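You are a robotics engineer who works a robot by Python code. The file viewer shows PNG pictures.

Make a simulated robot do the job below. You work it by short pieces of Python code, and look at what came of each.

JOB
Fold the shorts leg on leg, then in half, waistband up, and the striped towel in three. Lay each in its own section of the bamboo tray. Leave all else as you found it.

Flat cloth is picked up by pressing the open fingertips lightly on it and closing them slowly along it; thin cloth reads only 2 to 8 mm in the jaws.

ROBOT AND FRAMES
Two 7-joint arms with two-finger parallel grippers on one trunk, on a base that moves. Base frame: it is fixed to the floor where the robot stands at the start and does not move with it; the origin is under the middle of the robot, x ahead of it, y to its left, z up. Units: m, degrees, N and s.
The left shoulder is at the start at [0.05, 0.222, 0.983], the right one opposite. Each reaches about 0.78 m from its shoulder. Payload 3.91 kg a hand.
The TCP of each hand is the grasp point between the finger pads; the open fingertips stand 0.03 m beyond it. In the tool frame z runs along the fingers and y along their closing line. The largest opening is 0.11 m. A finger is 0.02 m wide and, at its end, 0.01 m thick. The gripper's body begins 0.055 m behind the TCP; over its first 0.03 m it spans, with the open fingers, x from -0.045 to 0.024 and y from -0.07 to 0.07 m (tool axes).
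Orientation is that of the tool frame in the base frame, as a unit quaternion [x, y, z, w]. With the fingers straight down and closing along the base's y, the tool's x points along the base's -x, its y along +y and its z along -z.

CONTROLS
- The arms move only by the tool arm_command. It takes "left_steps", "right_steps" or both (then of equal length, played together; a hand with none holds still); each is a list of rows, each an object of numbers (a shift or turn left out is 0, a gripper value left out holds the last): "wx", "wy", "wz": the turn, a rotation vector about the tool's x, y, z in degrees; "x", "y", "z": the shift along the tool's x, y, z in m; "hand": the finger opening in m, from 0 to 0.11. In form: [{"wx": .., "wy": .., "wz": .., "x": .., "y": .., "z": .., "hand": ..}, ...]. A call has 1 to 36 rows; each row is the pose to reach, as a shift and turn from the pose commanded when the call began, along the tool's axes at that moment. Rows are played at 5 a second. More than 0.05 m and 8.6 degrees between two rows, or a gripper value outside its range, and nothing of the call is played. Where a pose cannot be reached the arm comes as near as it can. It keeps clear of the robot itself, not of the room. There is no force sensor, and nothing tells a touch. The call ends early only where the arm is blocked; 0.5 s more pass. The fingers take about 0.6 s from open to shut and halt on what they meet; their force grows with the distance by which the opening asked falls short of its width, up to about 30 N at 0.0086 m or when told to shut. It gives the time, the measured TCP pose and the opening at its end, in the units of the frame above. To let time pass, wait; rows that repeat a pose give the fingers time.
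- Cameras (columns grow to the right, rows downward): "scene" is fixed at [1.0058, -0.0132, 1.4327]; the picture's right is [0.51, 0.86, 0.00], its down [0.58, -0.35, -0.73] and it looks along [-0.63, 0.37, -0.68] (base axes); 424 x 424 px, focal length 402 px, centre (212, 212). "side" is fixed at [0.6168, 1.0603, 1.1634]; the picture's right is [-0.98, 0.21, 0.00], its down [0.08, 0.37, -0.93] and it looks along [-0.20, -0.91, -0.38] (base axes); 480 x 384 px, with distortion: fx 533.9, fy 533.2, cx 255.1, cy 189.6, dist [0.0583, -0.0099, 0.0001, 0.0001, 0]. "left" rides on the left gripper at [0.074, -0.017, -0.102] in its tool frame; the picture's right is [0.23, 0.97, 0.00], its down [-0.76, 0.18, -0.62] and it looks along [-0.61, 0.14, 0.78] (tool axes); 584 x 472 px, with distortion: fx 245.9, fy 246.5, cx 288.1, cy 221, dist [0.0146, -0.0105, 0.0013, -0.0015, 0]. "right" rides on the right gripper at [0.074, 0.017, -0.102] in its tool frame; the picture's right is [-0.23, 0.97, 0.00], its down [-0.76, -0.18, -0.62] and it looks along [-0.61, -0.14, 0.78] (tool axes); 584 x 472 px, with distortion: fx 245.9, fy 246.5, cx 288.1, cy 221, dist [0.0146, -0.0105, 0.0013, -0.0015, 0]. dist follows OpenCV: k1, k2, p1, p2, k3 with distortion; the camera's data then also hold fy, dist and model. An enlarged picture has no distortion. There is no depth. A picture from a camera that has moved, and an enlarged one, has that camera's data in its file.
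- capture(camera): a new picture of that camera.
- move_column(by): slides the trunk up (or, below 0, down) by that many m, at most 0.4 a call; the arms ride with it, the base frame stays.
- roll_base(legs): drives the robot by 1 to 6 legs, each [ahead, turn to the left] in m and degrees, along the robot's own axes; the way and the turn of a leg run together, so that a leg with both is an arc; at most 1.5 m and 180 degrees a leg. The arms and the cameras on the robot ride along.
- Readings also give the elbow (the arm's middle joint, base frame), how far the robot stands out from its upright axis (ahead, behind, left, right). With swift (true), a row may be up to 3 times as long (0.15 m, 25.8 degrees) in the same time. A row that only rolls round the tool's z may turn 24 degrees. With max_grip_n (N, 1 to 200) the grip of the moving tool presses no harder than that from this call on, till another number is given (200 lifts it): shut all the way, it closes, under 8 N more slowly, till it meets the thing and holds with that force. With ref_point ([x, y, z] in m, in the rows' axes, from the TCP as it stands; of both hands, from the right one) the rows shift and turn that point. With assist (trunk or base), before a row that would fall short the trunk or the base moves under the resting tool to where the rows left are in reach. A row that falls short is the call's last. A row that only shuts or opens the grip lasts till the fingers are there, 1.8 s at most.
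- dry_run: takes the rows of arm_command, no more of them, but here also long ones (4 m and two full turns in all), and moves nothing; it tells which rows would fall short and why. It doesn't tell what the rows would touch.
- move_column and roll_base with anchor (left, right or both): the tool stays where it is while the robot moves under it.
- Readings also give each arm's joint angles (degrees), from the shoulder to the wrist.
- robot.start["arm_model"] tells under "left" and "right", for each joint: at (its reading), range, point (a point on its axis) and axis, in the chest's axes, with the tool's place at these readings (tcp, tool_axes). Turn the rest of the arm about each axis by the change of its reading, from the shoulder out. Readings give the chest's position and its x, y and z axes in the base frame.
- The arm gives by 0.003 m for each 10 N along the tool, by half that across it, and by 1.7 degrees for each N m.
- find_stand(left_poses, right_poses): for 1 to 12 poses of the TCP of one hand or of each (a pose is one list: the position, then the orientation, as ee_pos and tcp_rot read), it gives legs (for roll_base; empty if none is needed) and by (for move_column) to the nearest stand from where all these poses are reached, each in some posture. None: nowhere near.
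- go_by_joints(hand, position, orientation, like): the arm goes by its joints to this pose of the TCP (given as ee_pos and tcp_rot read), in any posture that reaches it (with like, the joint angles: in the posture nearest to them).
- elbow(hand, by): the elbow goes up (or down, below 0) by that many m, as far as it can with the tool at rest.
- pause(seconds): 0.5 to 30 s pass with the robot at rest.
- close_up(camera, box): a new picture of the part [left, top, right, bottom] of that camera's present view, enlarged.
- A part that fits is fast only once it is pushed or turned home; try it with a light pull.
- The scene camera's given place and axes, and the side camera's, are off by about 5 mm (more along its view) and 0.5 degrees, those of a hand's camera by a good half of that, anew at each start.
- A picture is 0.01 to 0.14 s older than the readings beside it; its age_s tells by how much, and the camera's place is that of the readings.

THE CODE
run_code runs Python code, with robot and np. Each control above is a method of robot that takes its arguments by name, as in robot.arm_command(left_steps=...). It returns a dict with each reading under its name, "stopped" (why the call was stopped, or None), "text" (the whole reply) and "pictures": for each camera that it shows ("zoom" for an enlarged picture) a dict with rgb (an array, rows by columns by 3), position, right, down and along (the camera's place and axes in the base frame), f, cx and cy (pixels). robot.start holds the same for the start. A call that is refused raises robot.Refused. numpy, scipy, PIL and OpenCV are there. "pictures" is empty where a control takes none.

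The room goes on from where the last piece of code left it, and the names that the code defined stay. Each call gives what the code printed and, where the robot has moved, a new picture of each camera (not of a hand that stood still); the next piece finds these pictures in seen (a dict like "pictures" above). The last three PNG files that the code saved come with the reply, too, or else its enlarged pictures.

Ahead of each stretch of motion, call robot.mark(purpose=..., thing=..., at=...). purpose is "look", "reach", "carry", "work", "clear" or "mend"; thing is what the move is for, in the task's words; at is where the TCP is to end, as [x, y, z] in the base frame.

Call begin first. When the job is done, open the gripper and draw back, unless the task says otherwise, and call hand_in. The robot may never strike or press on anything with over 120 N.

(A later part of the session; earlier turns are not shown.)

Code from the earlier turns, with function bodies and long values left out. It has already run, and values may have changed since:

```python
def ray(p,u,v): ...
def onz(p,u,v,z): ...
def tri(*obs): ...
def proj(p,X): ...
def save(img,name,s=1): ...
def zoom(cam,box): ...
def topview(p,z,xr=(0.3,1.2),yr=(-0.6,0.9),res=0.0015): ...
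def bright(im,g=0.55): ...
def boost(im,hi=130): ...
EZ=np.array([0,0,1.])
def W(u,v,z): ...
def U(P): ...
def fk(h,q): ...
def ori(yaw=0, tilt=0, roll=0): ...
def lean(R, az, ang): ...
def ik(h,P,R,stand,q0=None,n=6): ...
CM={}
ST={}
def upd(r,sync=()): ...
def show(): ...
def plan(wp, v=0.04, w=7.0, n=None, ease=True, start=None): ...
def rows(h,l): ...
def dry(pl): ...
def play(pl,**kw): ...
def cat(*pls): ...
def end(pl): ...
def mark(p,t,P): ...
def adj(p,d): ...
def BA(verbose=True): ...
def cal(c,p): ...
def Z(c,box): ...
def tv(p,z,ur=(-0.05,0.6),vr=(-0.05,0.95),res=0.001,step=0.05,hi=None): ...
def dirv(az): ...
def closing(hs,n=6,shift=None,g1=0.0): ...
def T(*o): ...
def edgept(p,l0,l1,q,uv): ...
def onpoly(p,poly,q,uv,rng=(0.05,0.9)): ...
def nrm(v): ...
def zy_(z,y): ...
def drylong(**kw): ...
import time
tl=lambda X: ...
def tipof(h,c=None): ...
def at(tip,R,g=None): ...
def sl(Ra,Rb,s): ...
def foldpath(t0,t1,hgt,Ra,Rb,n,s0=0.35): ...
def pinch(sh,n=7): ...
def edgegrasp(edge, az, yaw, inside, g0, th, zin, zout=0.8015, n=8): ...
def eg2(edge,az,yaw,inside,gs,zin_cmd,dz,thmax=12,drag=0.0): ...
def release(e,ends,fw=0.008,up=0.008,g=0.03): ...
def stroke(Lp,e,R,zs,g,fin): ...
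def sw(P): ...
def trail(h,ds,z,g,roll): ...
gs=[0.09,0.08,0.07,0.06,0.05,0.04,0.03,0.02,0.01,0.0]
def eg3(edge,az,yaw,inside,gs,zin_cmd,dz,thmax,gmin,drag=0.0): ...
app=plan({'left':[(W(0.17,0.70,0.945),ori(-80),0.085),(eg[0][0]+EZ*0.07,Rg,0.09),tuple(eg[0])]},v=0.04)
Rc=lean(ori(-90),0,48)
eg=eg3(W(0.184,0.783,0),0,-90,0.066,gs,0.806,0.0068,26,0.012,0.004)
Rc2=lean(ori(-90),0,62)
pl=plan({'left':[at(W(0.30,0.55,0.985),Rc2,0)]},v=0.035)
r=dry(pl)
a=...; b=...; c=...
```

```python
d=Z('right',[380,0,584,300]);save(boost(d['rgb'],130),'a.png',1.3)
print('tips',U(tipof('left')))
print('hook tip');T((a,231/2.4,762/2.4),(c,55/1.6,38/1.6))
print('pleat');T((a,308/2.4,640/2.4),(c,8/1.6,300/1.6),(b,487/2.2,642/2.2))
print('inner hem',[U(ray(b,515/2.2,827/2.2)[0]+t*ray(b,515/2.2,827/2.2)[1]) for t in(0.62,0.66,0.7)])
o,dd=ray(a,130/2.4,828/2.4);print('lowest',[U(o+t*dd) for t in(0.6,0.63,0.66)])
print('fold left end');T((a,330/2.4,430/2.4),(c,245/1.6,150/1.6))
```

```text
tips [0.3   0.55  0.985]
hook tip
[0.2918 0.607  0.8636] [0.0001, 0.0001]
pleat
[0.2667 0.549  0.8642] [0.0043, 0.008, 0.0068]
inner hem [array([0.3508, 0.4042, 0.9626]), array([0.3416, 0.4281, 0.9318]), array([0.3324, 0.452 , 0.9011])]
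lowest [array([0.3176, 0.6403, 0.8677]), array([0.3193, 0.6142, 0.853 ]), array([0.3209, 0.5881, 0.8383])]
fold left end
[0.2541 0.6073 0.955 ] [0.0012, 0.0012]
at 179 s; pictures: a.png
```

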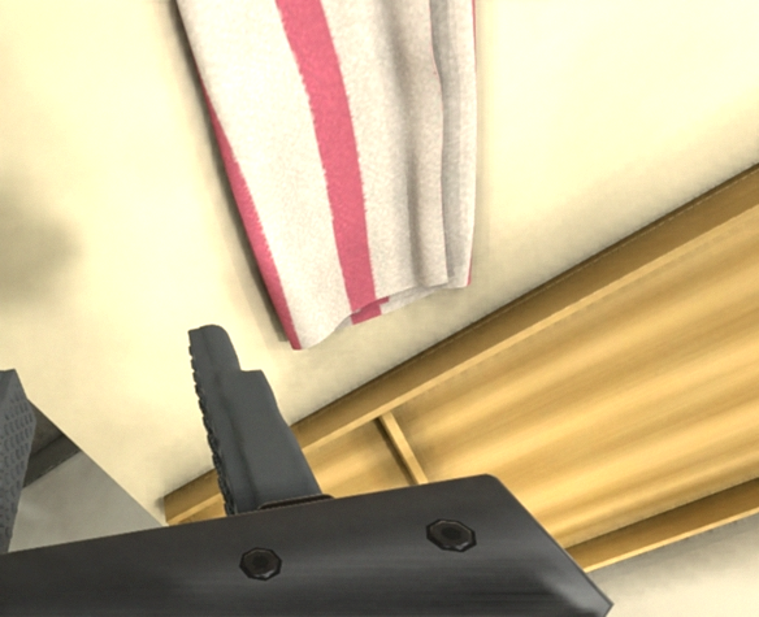

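```python
Lr=lambda t:lean(ori(-90),0,t)
wp=[at(W(0.47,0.46,0.985),Lr(62),0),at(W(0.545,0.43,0.955),Lr(62),0),at(W(0.548,0.405,0.938),Lr(62),0)]
p0=plan({'left':wp},v=0.035)
wp=[at(W(0.546,0.36,0.938),Lr(62),0),at(W(0.51,0.325,0.926),Lr(60),0),at(W(0.45,0.312,0.888),Lr(54),0),at(W(0.398,0.308,0.838),Lr(46),0)]
p1=plan({'left':wp},v=0.022,start=end(p0))
pl=cat(p0,p1);r=dry(pl)
if 'every row' in r['text']:
    mark('carry','shorts',pl['left'][-1][0]);play(pl);show()
    c=Z('left',[110,0,500,290]);d=Z('right',[380,60,584,300]);b=Z('scene',[230,280,424,424])
    save(boost(c['rgb'],140),'a.png',1.6);save(boost(d['rgb'],140),'b.png',1.5);save(boost(b['rgb'],130),'c.png',2.2)
```

```text
24 rows: every row is in reach
left uvz [0.3772 0.3075 0.859 ] err [ 0.0008 -0.0005  0.0002] z [ 0.72  0.   -0.69] y [0.69 0.   0.72] gap 0.0113 q [67.0, 18.4, -94.7, 80.1, 21.8, -62.7, -5.4] elb [0.11 0.55 1.07]
right uvz [0.1421 0.0992 0.9784] err [ 0.0021 -0.0008 -0.0016] z [ 0.  0. -1.] y [0.42 0.91 0.  ] gap 0.0502 q [78.5, 47.3, -80.6, 123.6, -95.9, 95.0, -80.5] elb [ 0.05 -0.17  1.15]
t 184.7 chest [-0.2088  0.2598  1.1856] hd -1.0600000000000005 stopped None
at 185 s; pictures: scene, left, side, a.png, b.png, c.png
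```

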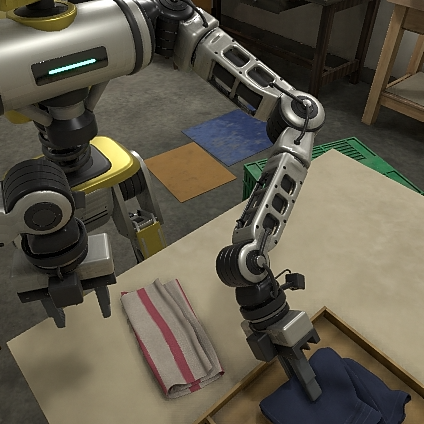

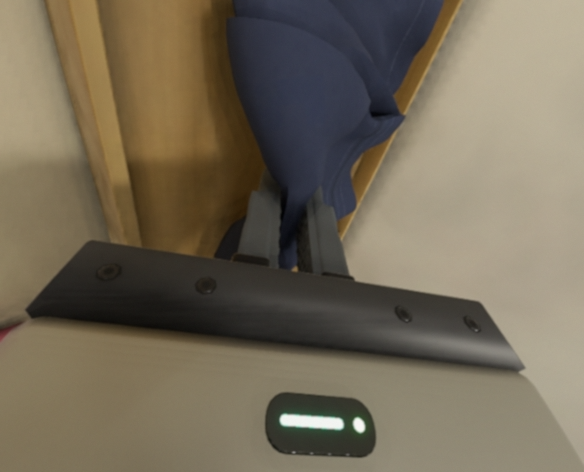

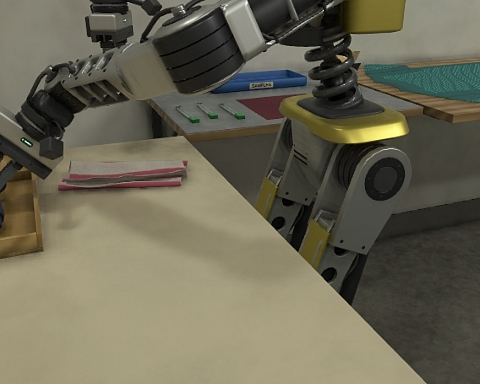

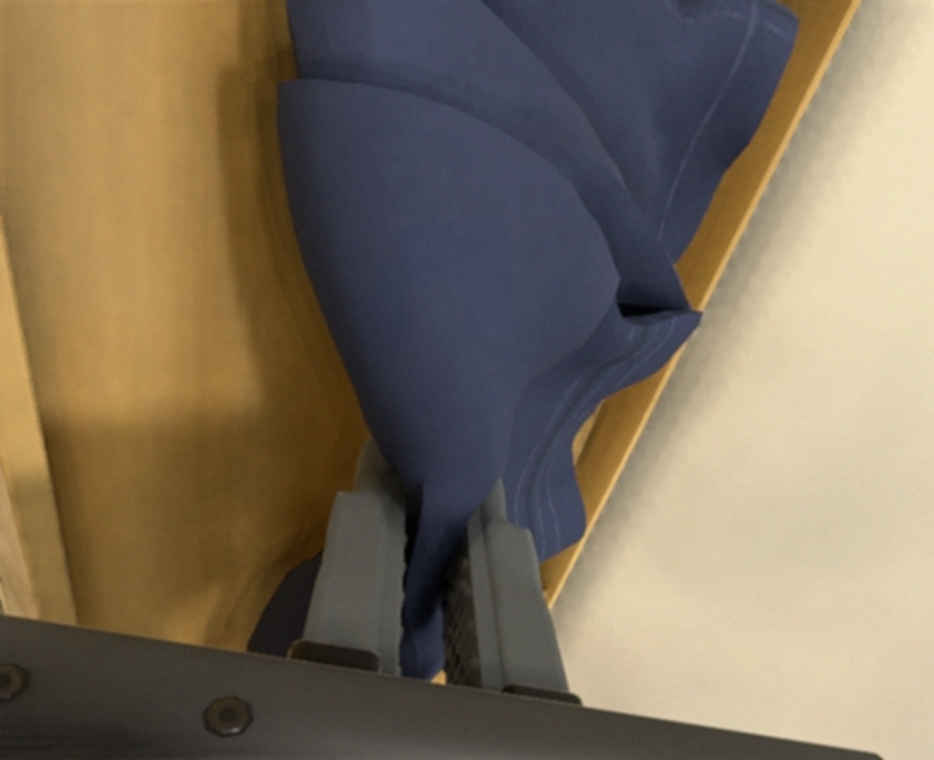

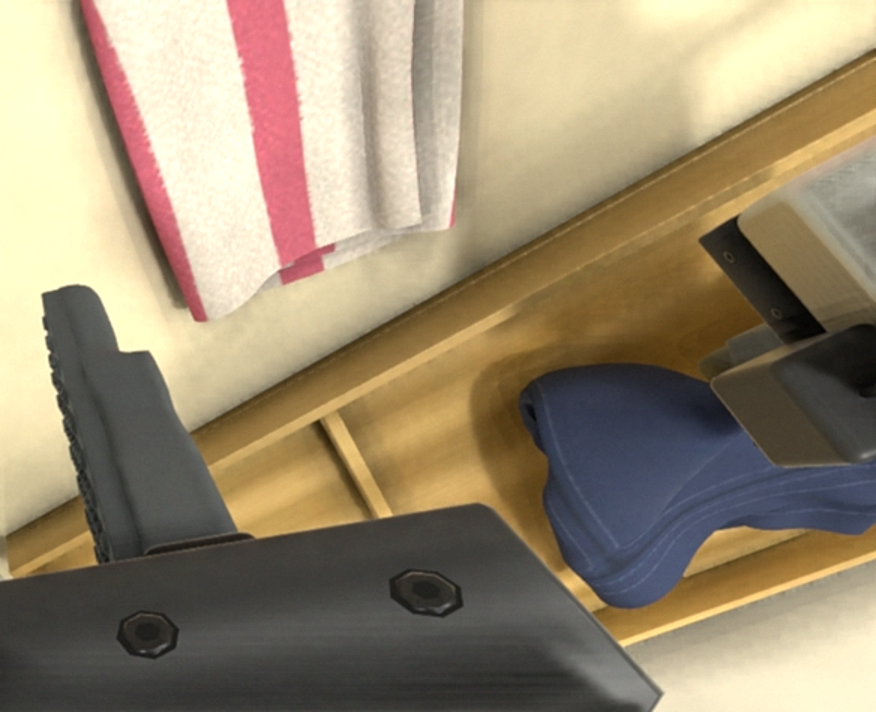

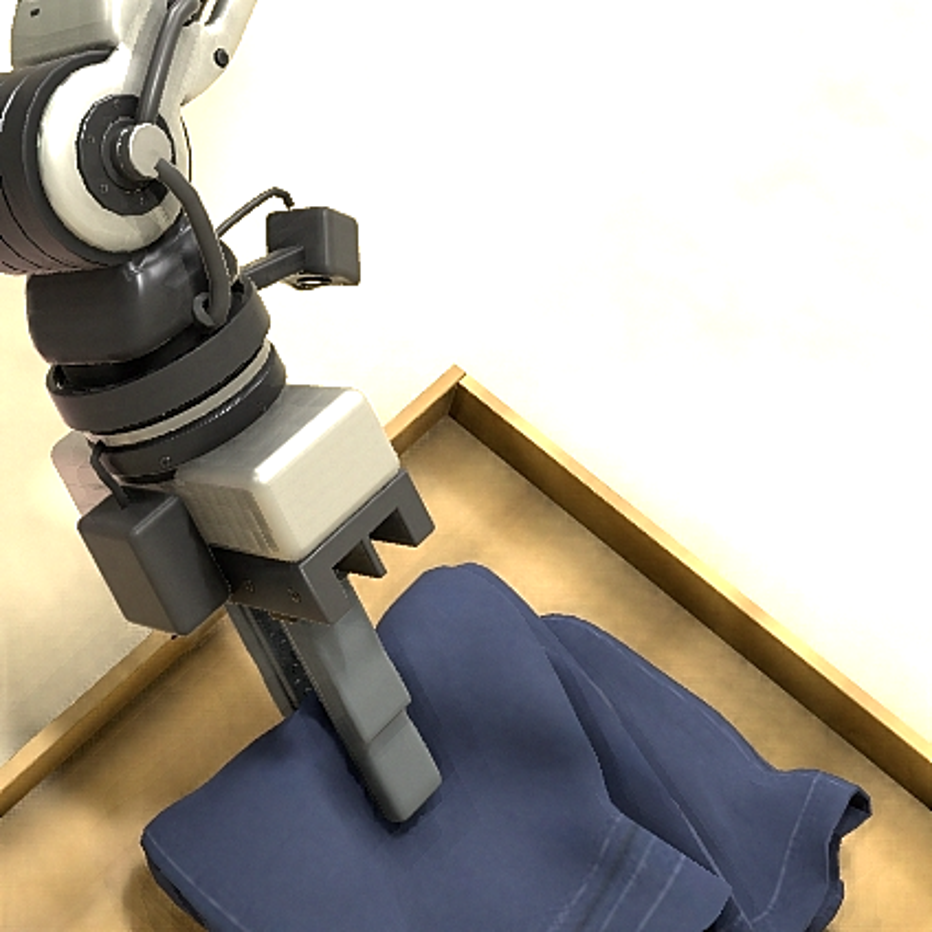

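```python
show()
print(CM)
```

```text
left uvz [0.3772 0.3075 0.859 ] err [ 0.0008 -0.0005  0.0002] z [ 0.72  0.   -0.69] y [0.69 0.   0.72] gap 0.0113 q [67.0, 18.4, -94.7, 80.1, 21.8, -62.7, -5.4] elb [0.11 0.55 1.07]
right uvz [0.1421 0.0992 0.9784] err [ 0.0021 -0.0008 -0.0016] z [ 0.  0. -1.] y [0.42 0.91 0.  ] gap 0.0502 q [78.5, 47.3, -80.6, 123.6, -95.9, 95.0, -80.5] elb [ 0.05 -0.17  1.15]
t 184.7 chest [-0.2088  0.2598  1.1856] hd -1.0600000000000005 stopped None
{'left': [array([0.8495, 0.2334, 0.8588]), array([[-0.1695,  0.6846,  0.7089],
       [ 0.9855,  0.1178,  0.1219],
       [-0.    ,  0.7193, -0.6947]]), 0.0], 'right': [array([ 0.6517, -0.0117,  0.98  ]), array([[-0.9648,  0.2629, -0.    ],
       [ 0.2629,  0.9648,  0.    ],
       [ 0.    , -0.    , -1.    ]]), 0.05]}
at 185 s; pictures: none, as the robot has not moved
```

```python
pl_=cal('left',robot.capture(camera='left')['pictures']['left'])
save(pl_['rgb'],'a.png',1.6)
ps=Z('scene',[150,100,424,374]); save(ps['rgb'],'b.png',1)
pr_=cal('right',robot.capture(camera='right')['pictures']['right'])
save(pr_['rgb'],'c.png',1.6)
print(ps['rgb'].shape)
```

```text
(424, 424, 3)
at 185 s; pictures: a.png, b.png, c.png
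```

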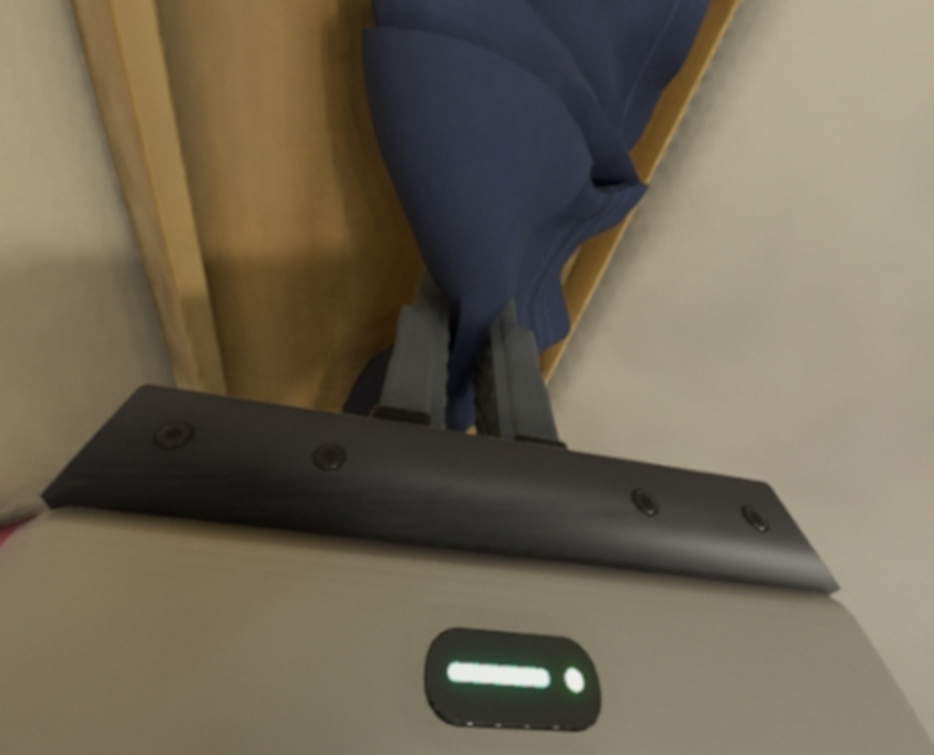

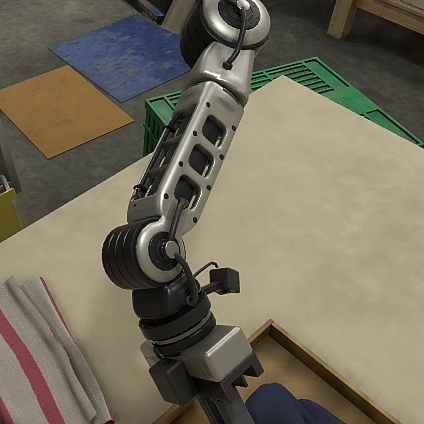

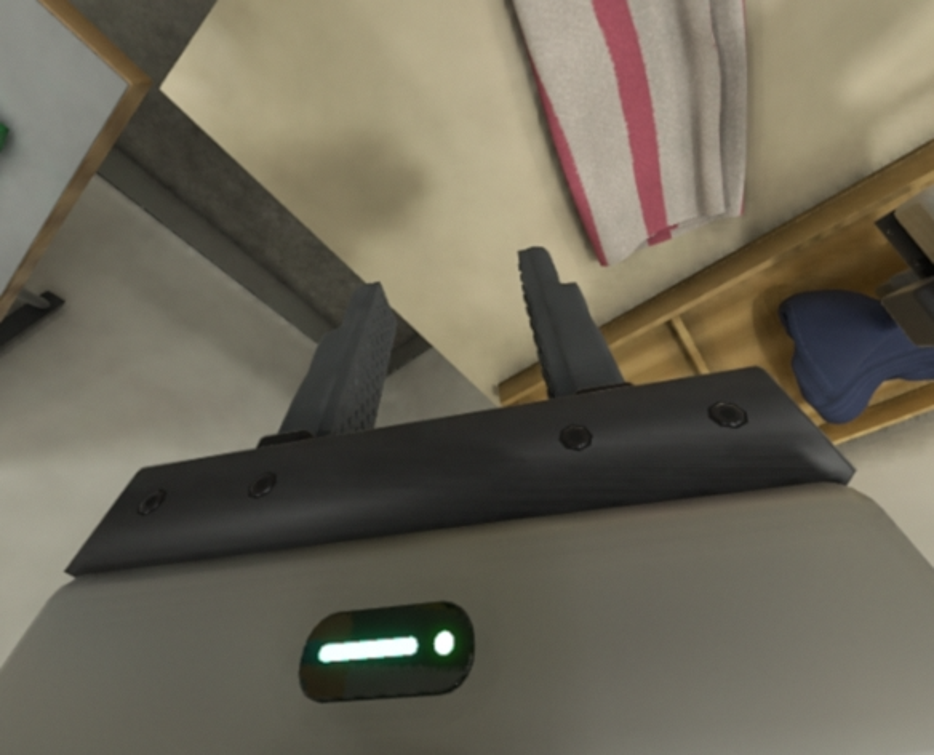

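```python
a=tv(pl_,0.815,(0.28,0.62),(0.1,0.5),0.0005,0.05)
save(bright(a) if False else a,'a.png',1)
z=Z('left',[170,0,470,300]); save(boost(z['rgb'],170),'b.png',1.6)
z2=Z('right',[420,130,584,294]); save(boost(z2['rgb'],170),'c.png',1.6)
print(U(pl_['position']))
```

```text
[0.2911 0.3833 0.9146]
at 185 s; pictures: a.png, b.png, c.png
```

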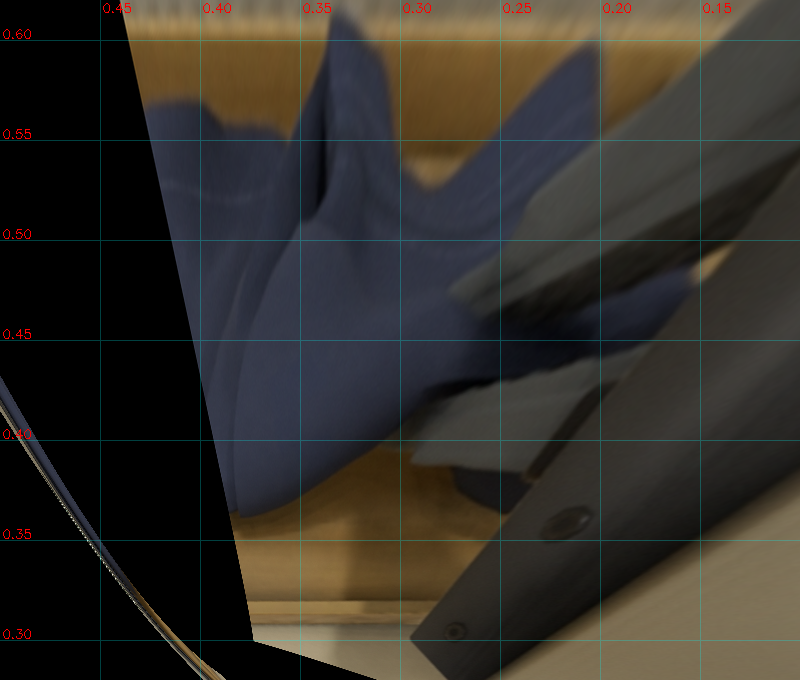

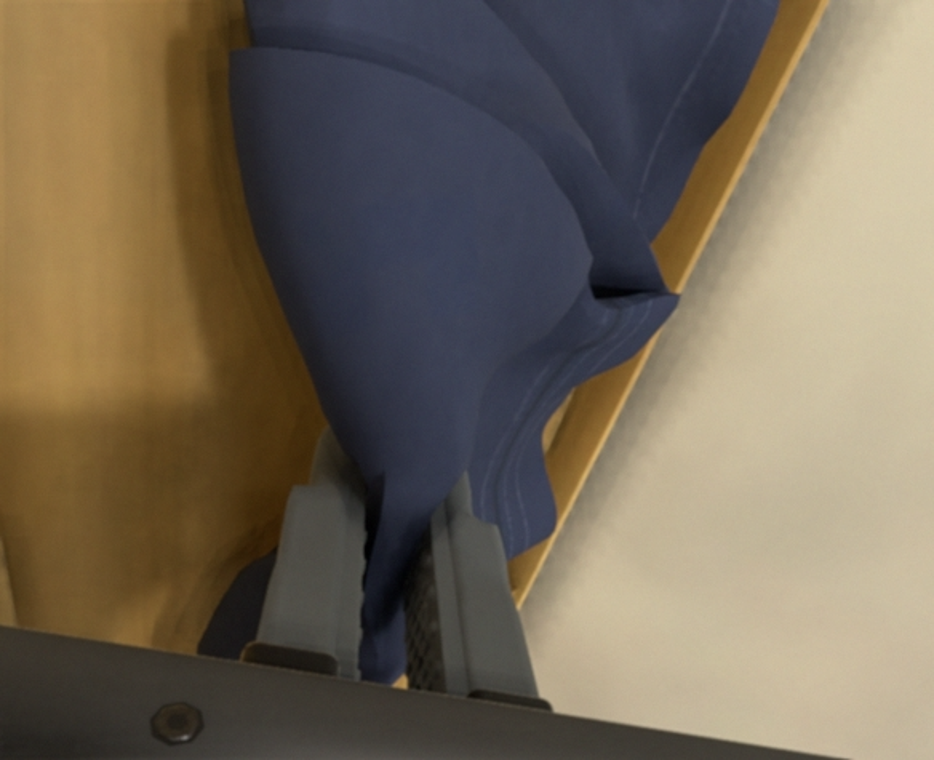

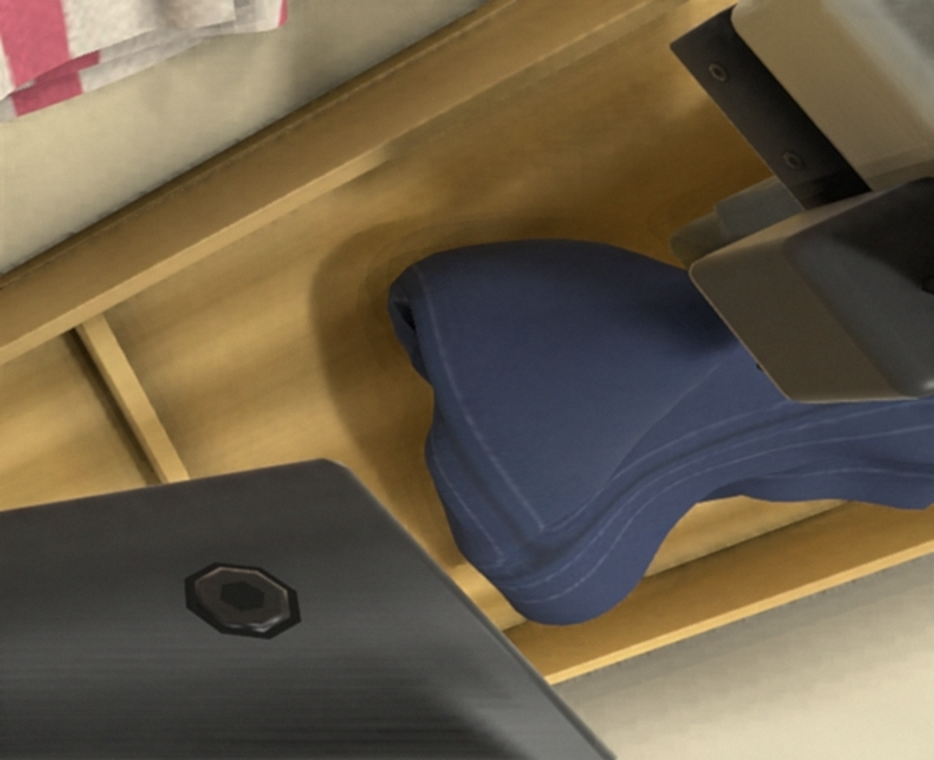

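```python
R=Lr(46)
tip=W(0.392,0.308,0.832)
P1=at(tip,R)[0]
zt=R[:,2]
p0={'left':[[CM['left'][0]*0.5+P1*0.5,R,0.0],[P1,R,0.0],[P1+EZ*0.0005,R,0.022],[P1-zt*0.004+EZ*0.001,R,0.034]]}
st=end(p0)
fin=(W(0.32,0.40,1.0),Lr(24),0.04)
p1=plan({'left':[(P1-zt*0.035,R,0.036),(P1-zt*0.075,R,0.036),(W(0.305,0.345,0.955),Lr(38),0.04),fin]},v=0.022,w=6,start=st)
pl=cat(p0,p1)
r=dry(pl)
if 'every row' in r['text']:
    mark('carry','shorts',P1)
    play({'left':pl['left'][:2]}) if False else None
    mark('clear','shorts',fin[0])
    play(pl);show()
```

```text
16 rows: every row is in reach
left uvz [0.319  0.3991 0.9997] err [-0.001  -0.0009 -0.0003] z [ 0.41 -0.   -0.91] y [0.91 0.   0.41] gap 0.0402 q [81.4, 38.2, -81.1, 100.3, 62.9, -83.3, -27.2] elb [0.09 0.65 1.15]
right uvz [0.142  0.0992 0.9784] err [ 0.002  -0.0008 -0.0016] z [ 0.  0. -1.] y [0.42 0.91 0.  ] gap 0.0502 q [78.6, 47.3, -80.5, 123.7, -95.9, 95.1, -80.5] elb [ 0.05 -0.17  1.15]
t 193.4 chest [-0.2088  0.2598  1.185 ] hd -1.0600000000000005 stopped None
at 193 s; pictures: scene, left, side
```

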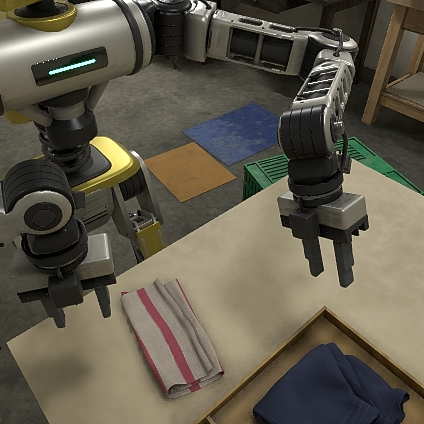

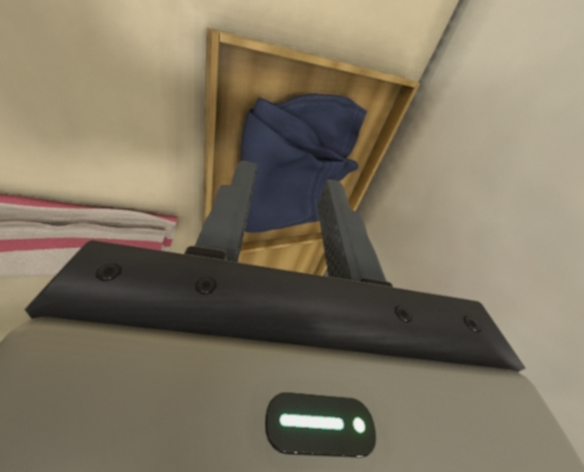

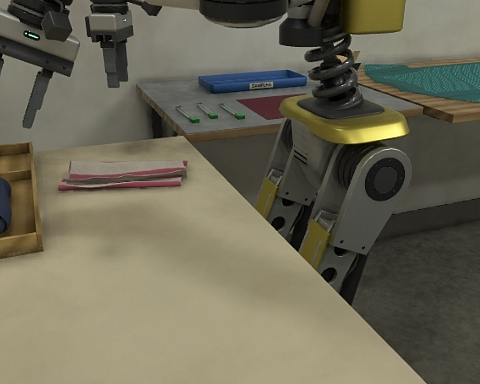

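```python
z=Z('left',[205,60,405,260]); save(boost(z['rgb'],150),'a.png',1.7)
z2=Z('scene',[244,300,424,424]); save(boost(z2['rgb'],130),'b.png',2.2)
save(tv(z,0.818,(0.29,0.6),(0.15,0.48),0.0004,0.05,hi=150),'c.png',1)
```

```text
at 193 s; pictures: a.png, b.png, c.png
```

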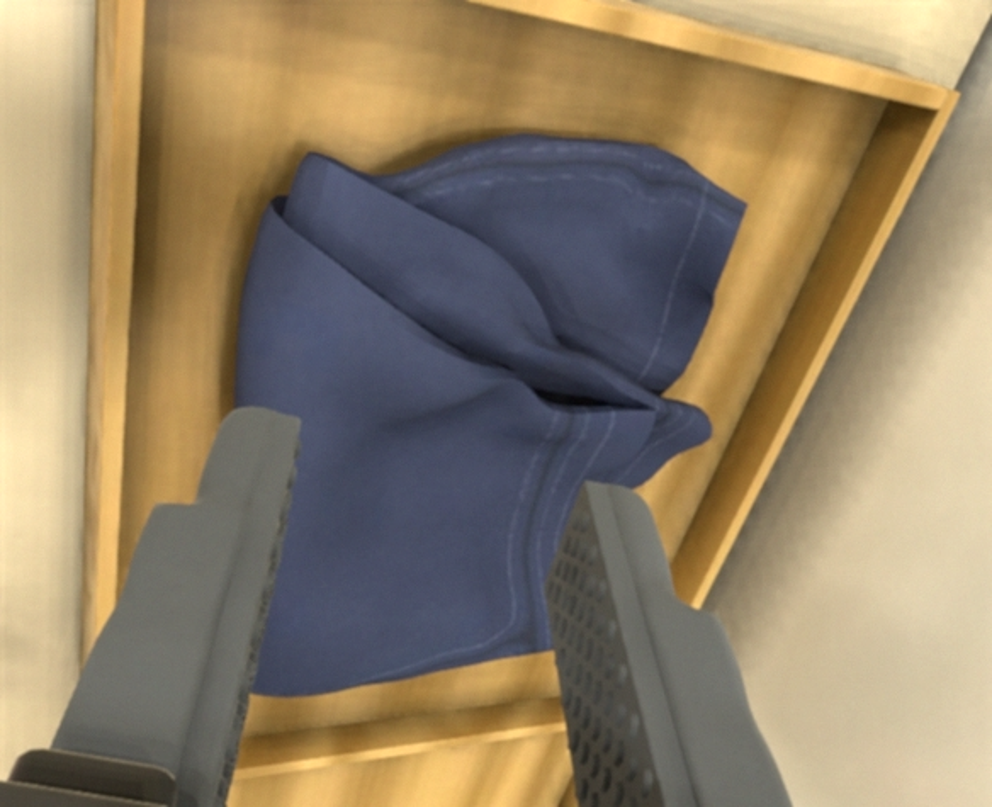

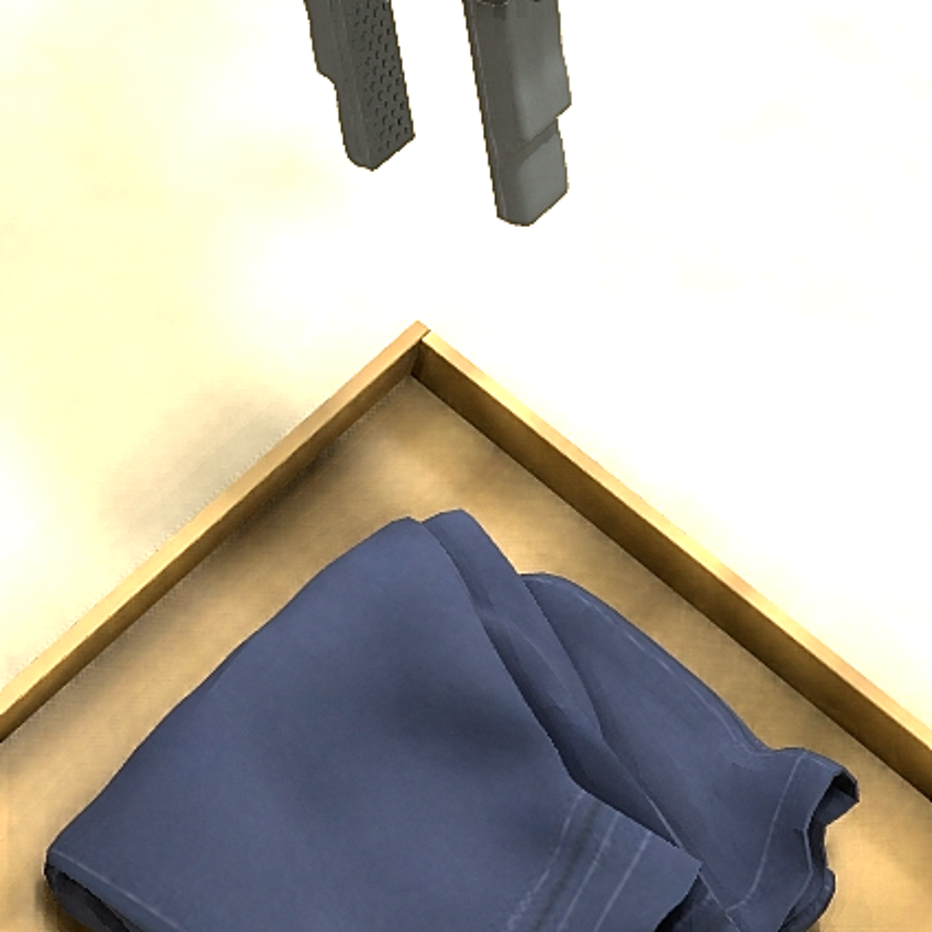

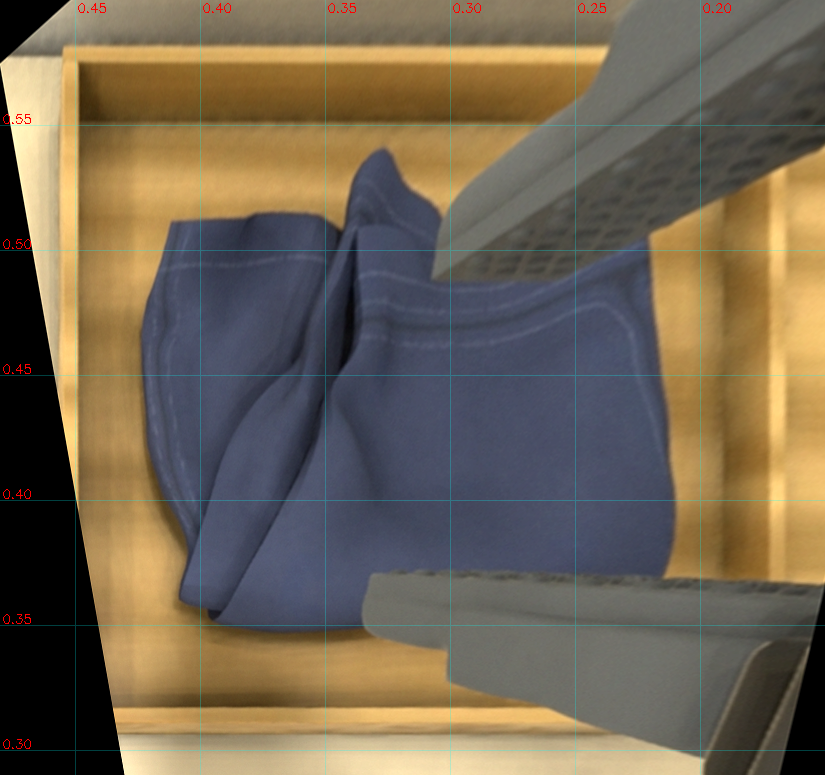

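```python
print(z['rgb'].shape,z2['rgb'].shape)
for nm,a,b in [('wb corner',(655,408),(698,860)),('hem corner',(746,206),(858,790)),('fold1',(277,198),(410,518)),('fold2',(313,152),(461,511)),('wb start',(545,400),(580,792))]:
    print(nm); print(T((z,a[0]/1.7,a[1]/1.7),(z2,b[0]/2.2,b[1]/2.2)))
z3=Z('side',[0,150,100,270]); save(boost(z3['rgb'],170),'a.png',1.7)
z4=Z('right',[420,130,584,294]); save(boost(z4['rgb'],170),'c.png',1.6)
```

```text
(475, 584, 3) (424, 424, 3)
wb corner
[0.4746 0.3565 0.8537] [0.0001, 0.0001]
[0.938  0.2978 0.8537]
hem corner
[0.4924 0.416  0.8384] [0.0003, 0.0003]
[0.9455 0.3595 0.8384]
fold1
[0.3532 0.3969 0.8204] [0.0003, 0.0003]
[0.8115 0.3171 0.8204]
fold2
[0.3617 0.4101 0.8214] [0.0014, 0.0014]
[0.8176 0.3315 0.8214]
wb start
[0.4415 0.3529 0.8422] [0.001, 0.001]
[0.906  0.2886 0.8422]
at 193 s; pictures: a.png, c.png
```

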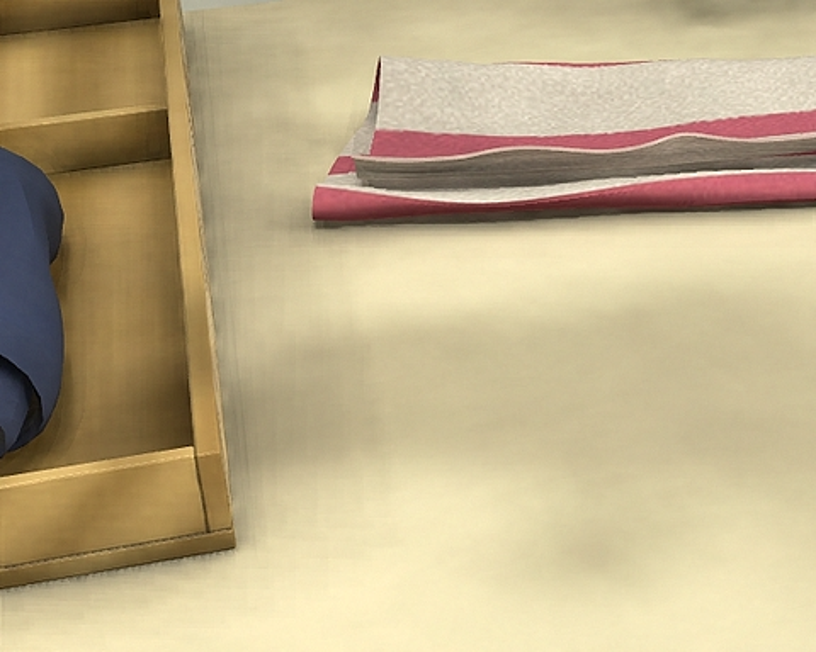

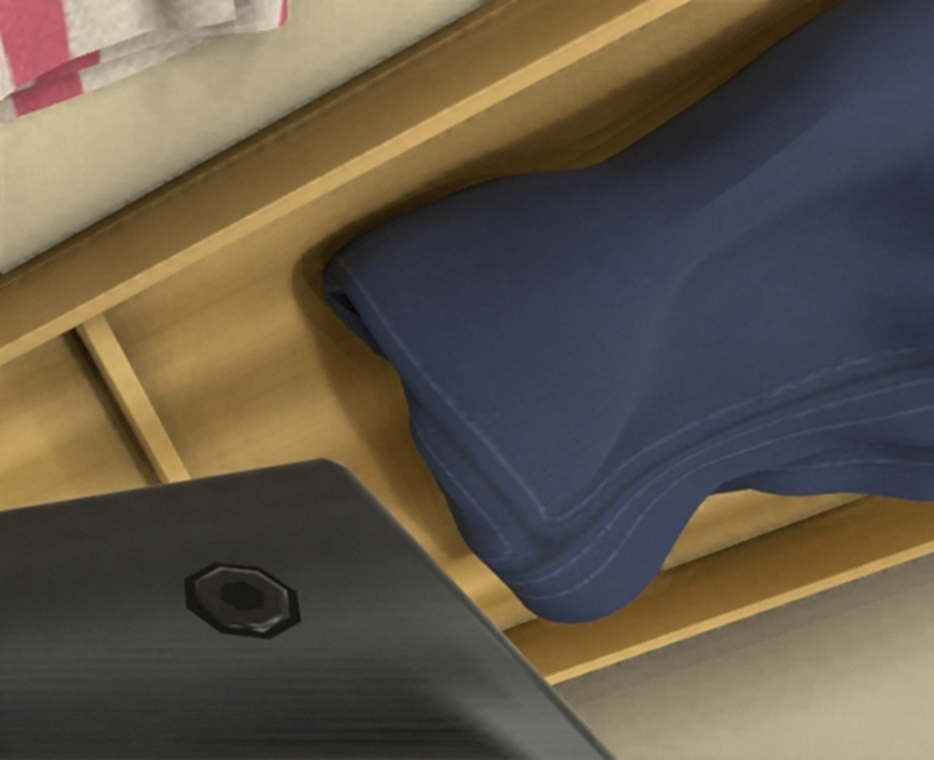

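```python
za=Z('left',[290,120,380,210]); save(boost(za['rgb'],130),'a.png',1.6)
zb=Z('scene',[334,344,424,424]); save(boost(zb['rgb'],110),'b.png',2.2)
zc=Z('right',[474,150,584,280]); save(boost(zc['rgb'],130),'c.png',1.8)
print(U(za['position']),U(zb['position']),U(zc['position']))
```

```text
[0.2606 0.4752 1.0833] [0.4933 0.0337 1.4388] [0.0842 0.1472 1.0802]
at 193 s; pictures: a.png, b.png, c.png
```

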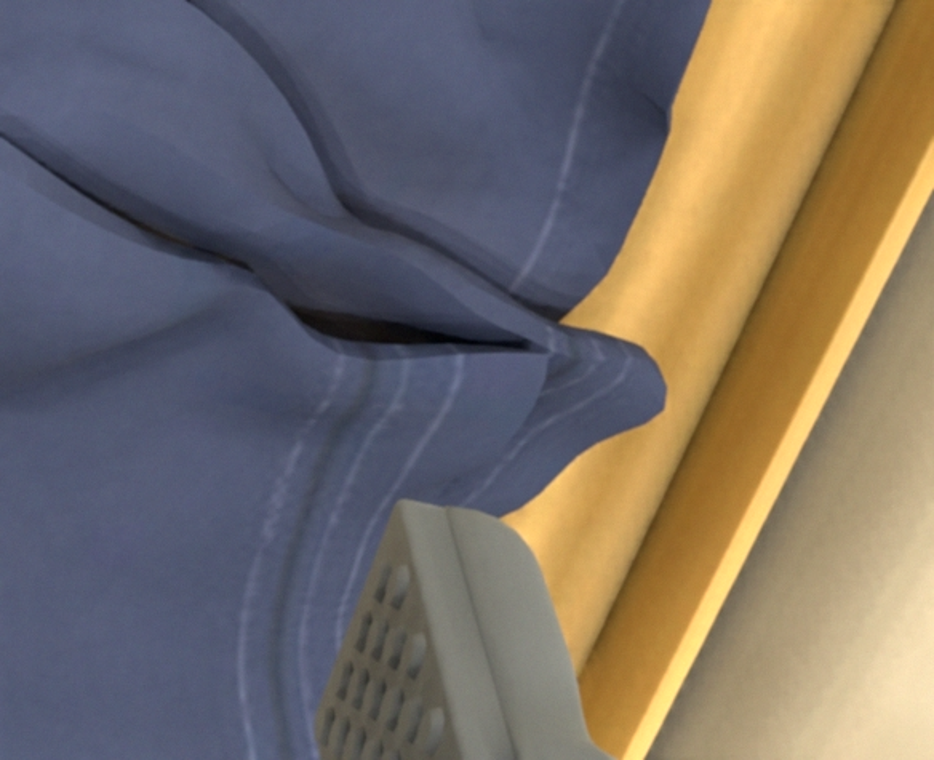

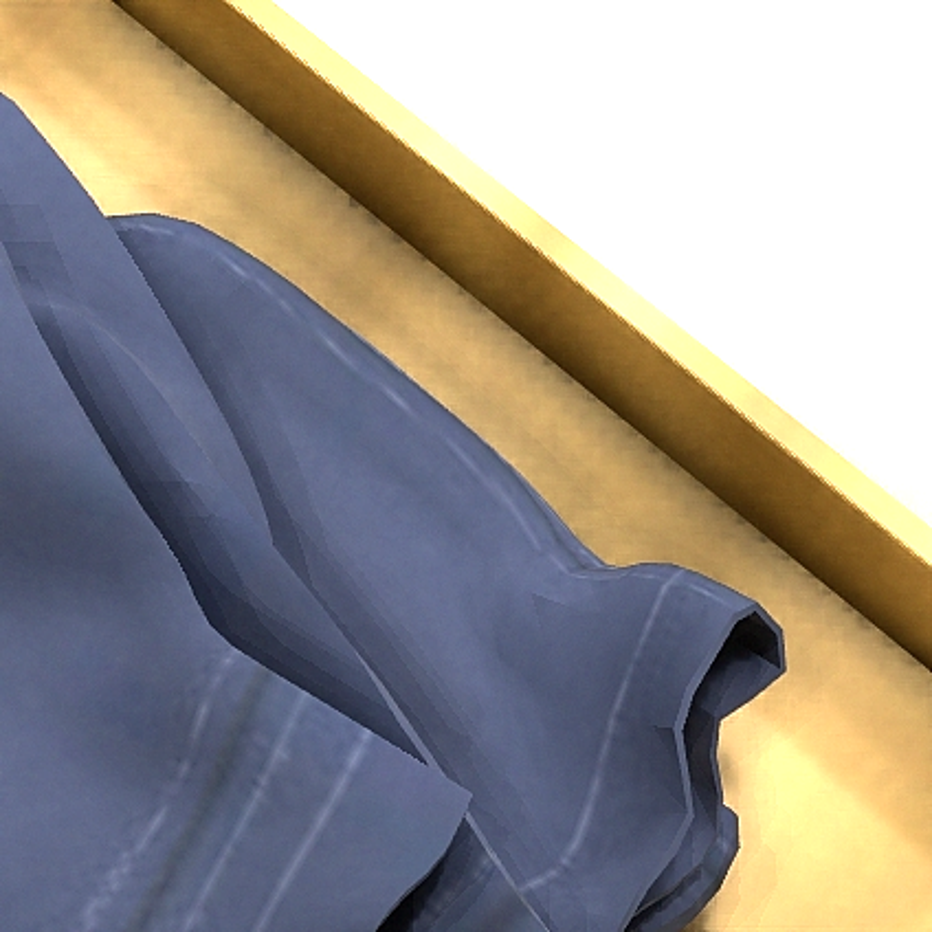

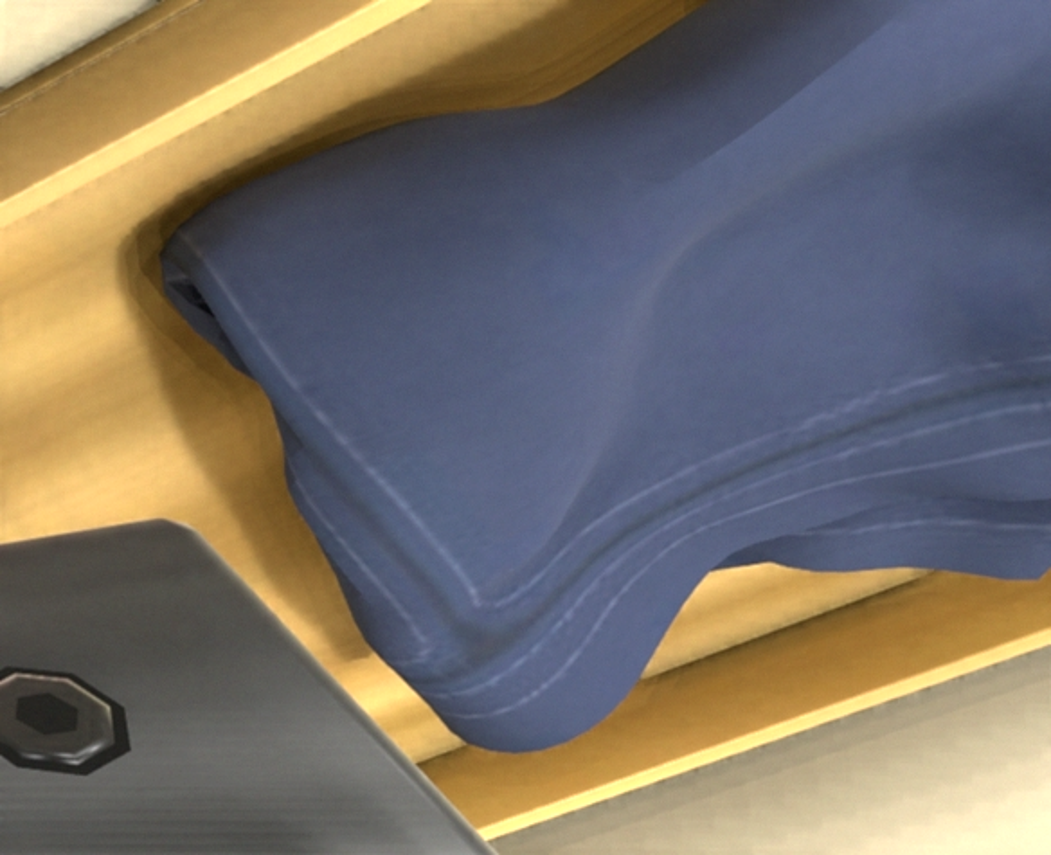

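```python
T((z,512/1.7,622/1.7),(zc,478/1.8,603/1.8))
T((z2,50/2.2,850/2.2),(zc,178/1.8,235/1.8))
# epipolar sampling along the inner stitch line: left cam curve vs right cam curve
from scipy.interpolate import interp1d
Lc=np.array([(340,355),(325,400),(290,460),(262,540),(245,610),(241,670),(250,750)])/1.6
Rc=np.array([(478,603),(520,590),(580,535),(640,490),(720,455),(800,420),(900,385),(980,362),(1050,355)])/1.8
Rd=interp1d(np.arange(len(Rc)),Rc,axis=0)(np.linspace(0,len(Rc)-1,200))
for p in Lc:
    best=min([(tri((za,*p),(zc,*q))[1][0],i) for i,q in enumerate(Rd)])
    X,e=tri((za,*p),(zc,*Rd[best[1]]));print(U(X),e,best[1])
```

```text
[0.4643 0.2544 0.8341] [0.001, 0.001]
[0.3503 0.2358 0.8133] [0.0022, 0.0022]
[0.4577 0.3409 0.8282] [0.0004, 0.0004] 173
[0.4586 0.332  0.8265] [0.0, 0.0] 152
[0.4536 0.3223 0.8293] [0.0, 0.0] 139
[0.4537 0.3065 0.8289] [0.0, 0.0] 111
[0.4556 0.2915 0.8282] [0.0, 0.0] 82
[0.4581 0.2794 0.8296] [0.0001, 0.0001] 58
[0.4633 0.2636 0.8334] [0.0001, 0.0001] 28
at 193 s; pictures: none, as the robot has not moved
```

```python
for p in [(730,808),(738,850),(700,912)]:
    print(U(onz(zb,p[0]/2.2,p[1]/2.2,0.811)))
print(U(onz(zb,785/2.2,668/2.2,0.825)))
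zt_=Z('scene',[105,265,245,405]); save(zt_['rgb'],'a.png',2.2)
save(tv(zt_,0.808,(0.0,0.32),(0.1,0.36),0.0004,0.02),'b.png',1)
zs_=Z('side',[50,130,200,230]); save(zs_['rgb'],'c.png',2)
```

```text
[0.4997 0.4068 0.811 ]
[0.5035 0.4024 0.811 ]
[0.5045 0.3907 0.811 ]
[0.4943 0.4223 0.825 ]
at 193 s; pictures: a.png, b.png, c.png
```

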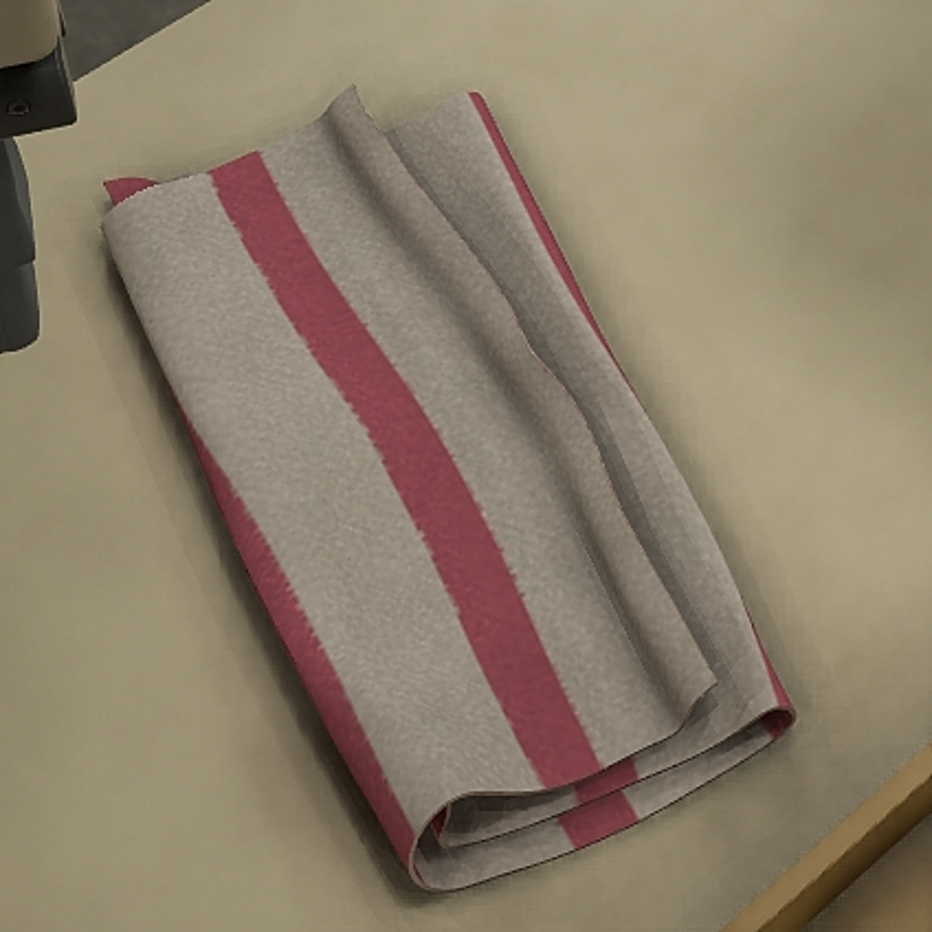

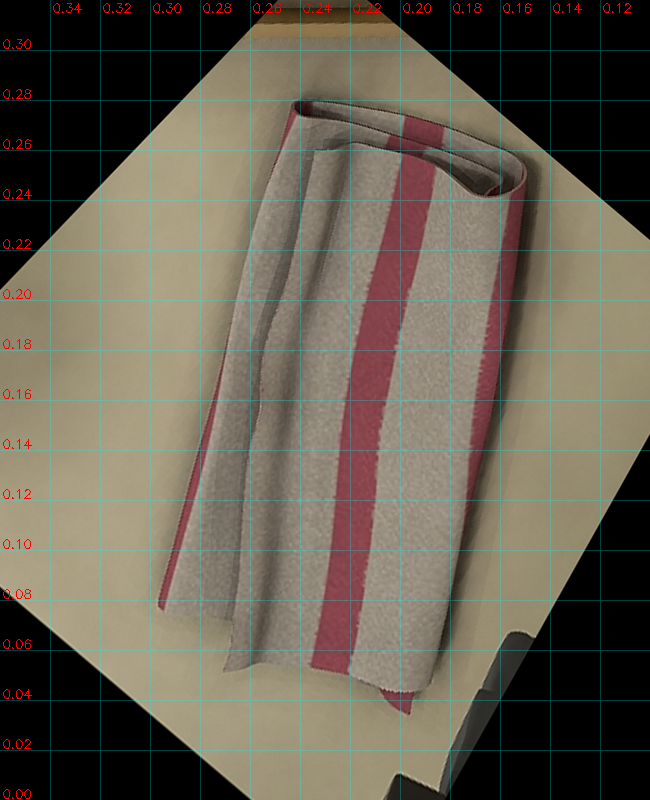

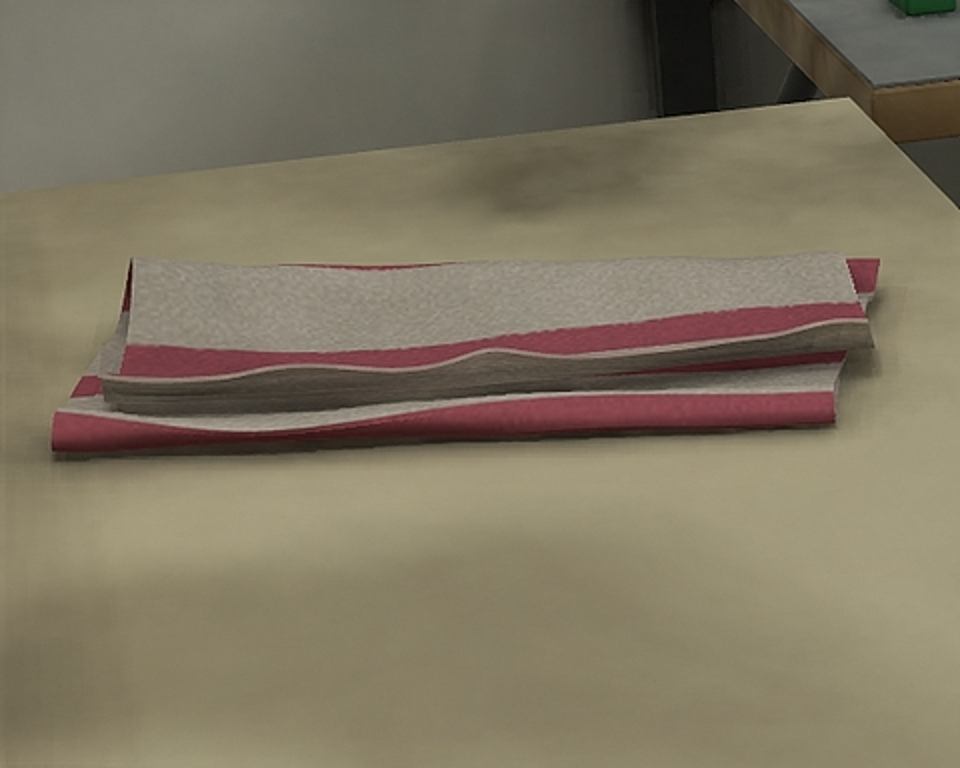

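```python
gs=[0.062,0.054,0.046,0.038,0.030,0.022,0.015,0.008,0.0]
Et=W(0.053,0.238,0)
eg=eg3(Et,-11,-101,0.044,gs,0.8012,0.0028,12,0.014,0.004)
P0,R0,g0_=eg[0]
app=plan({'right':[(W(0.095,0.205,0.925),sl(CM['right'][1],R0,0.85),0.06),(P0+EZ*0.03,R0,g0_)]},v=0.03,w=8)
app2=plan({'right':[(P0,R0,g0_)]},v=0.012,start=end(app),ease=False)
app=cat(app,app2)
r=dry(app)
Rr=lambda yaw,t:lean(ori(yaw),yaw+90,t)
rest=[at(W(0.11,0.235,0.87),Rr(-101,18),0),at(W(0.16,0.21,0.98),Rr(-98,25),0),at(W(0.24,0.16,1.035),Rr(-95,28),0),at(W(0.42,0.095,1.04),Rr(-90,38),0),at(W(0.515,0.09,1.02),Rr(-90,45),0),at(W(0.50,0.09,0.97),Rr(-90,40),0),at(W(0.44,0.09,0.90),Rr(-90,25),0),at(W(0.38,0.09,0.812),Rr(-90,4),0)]
drylong(right=[tuple(eg[0]),tuple(eg[-1])]+rest)
```

```text
17 rows: every row is in reach
every row is in reach
at 193 s; pictures: scene, side
```

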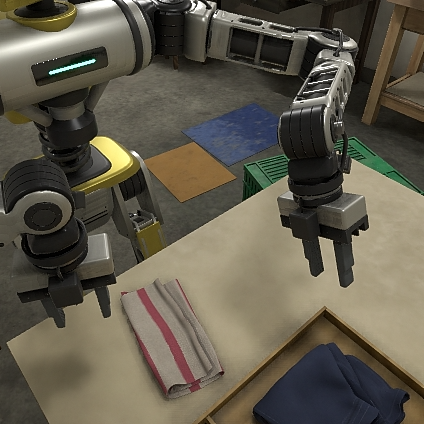

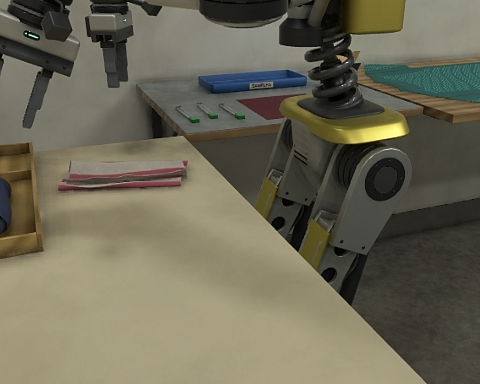

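```python
mark('reach','striped towel',P0);play(app);show()
d=Z('right',[190,100,400,260]);a=Z('side',[110,120,230,216]);b=Z('scene',[100,250,220,370])
save(bright(d['rgb'],0.8),'a.png',1.6);save(bright(a['rgb'],0.8),'b.png',1.8);save(bright(b['rgb'],0.8),'c.png',2)
```

```text
left uvz [0.3188 0.399  0.9994] err [-0.0012 -0.001  -0.0006] z [ 0.41 -0.   -0.91] y [0.91 0.   0.41] gap 0.0402 q [81.4, 38.2, -81.1, 100.3, 62.8, -83.2, -27.1] elb [0.09 0.65 1.15]
right uvz [0.0655 0.2359 0.8326] err [0.0011 0.0001 0.0028] z [ 0.04 -0.01 -1.  ] y [ 0.98 -0.19  0.04] gap 0.0618 q [58.2, 20.2, -94.9, 117.1, -126.0, 90.7, 18.0] elb [ 0.08 -0.05  1.03]
t 197.3 chest [-0.2089  0.2597  1.1852] hd -1.0600000000000005 stopped None
at 197 s; pictures: scene, right, side, a.png, b.png, c.png
```

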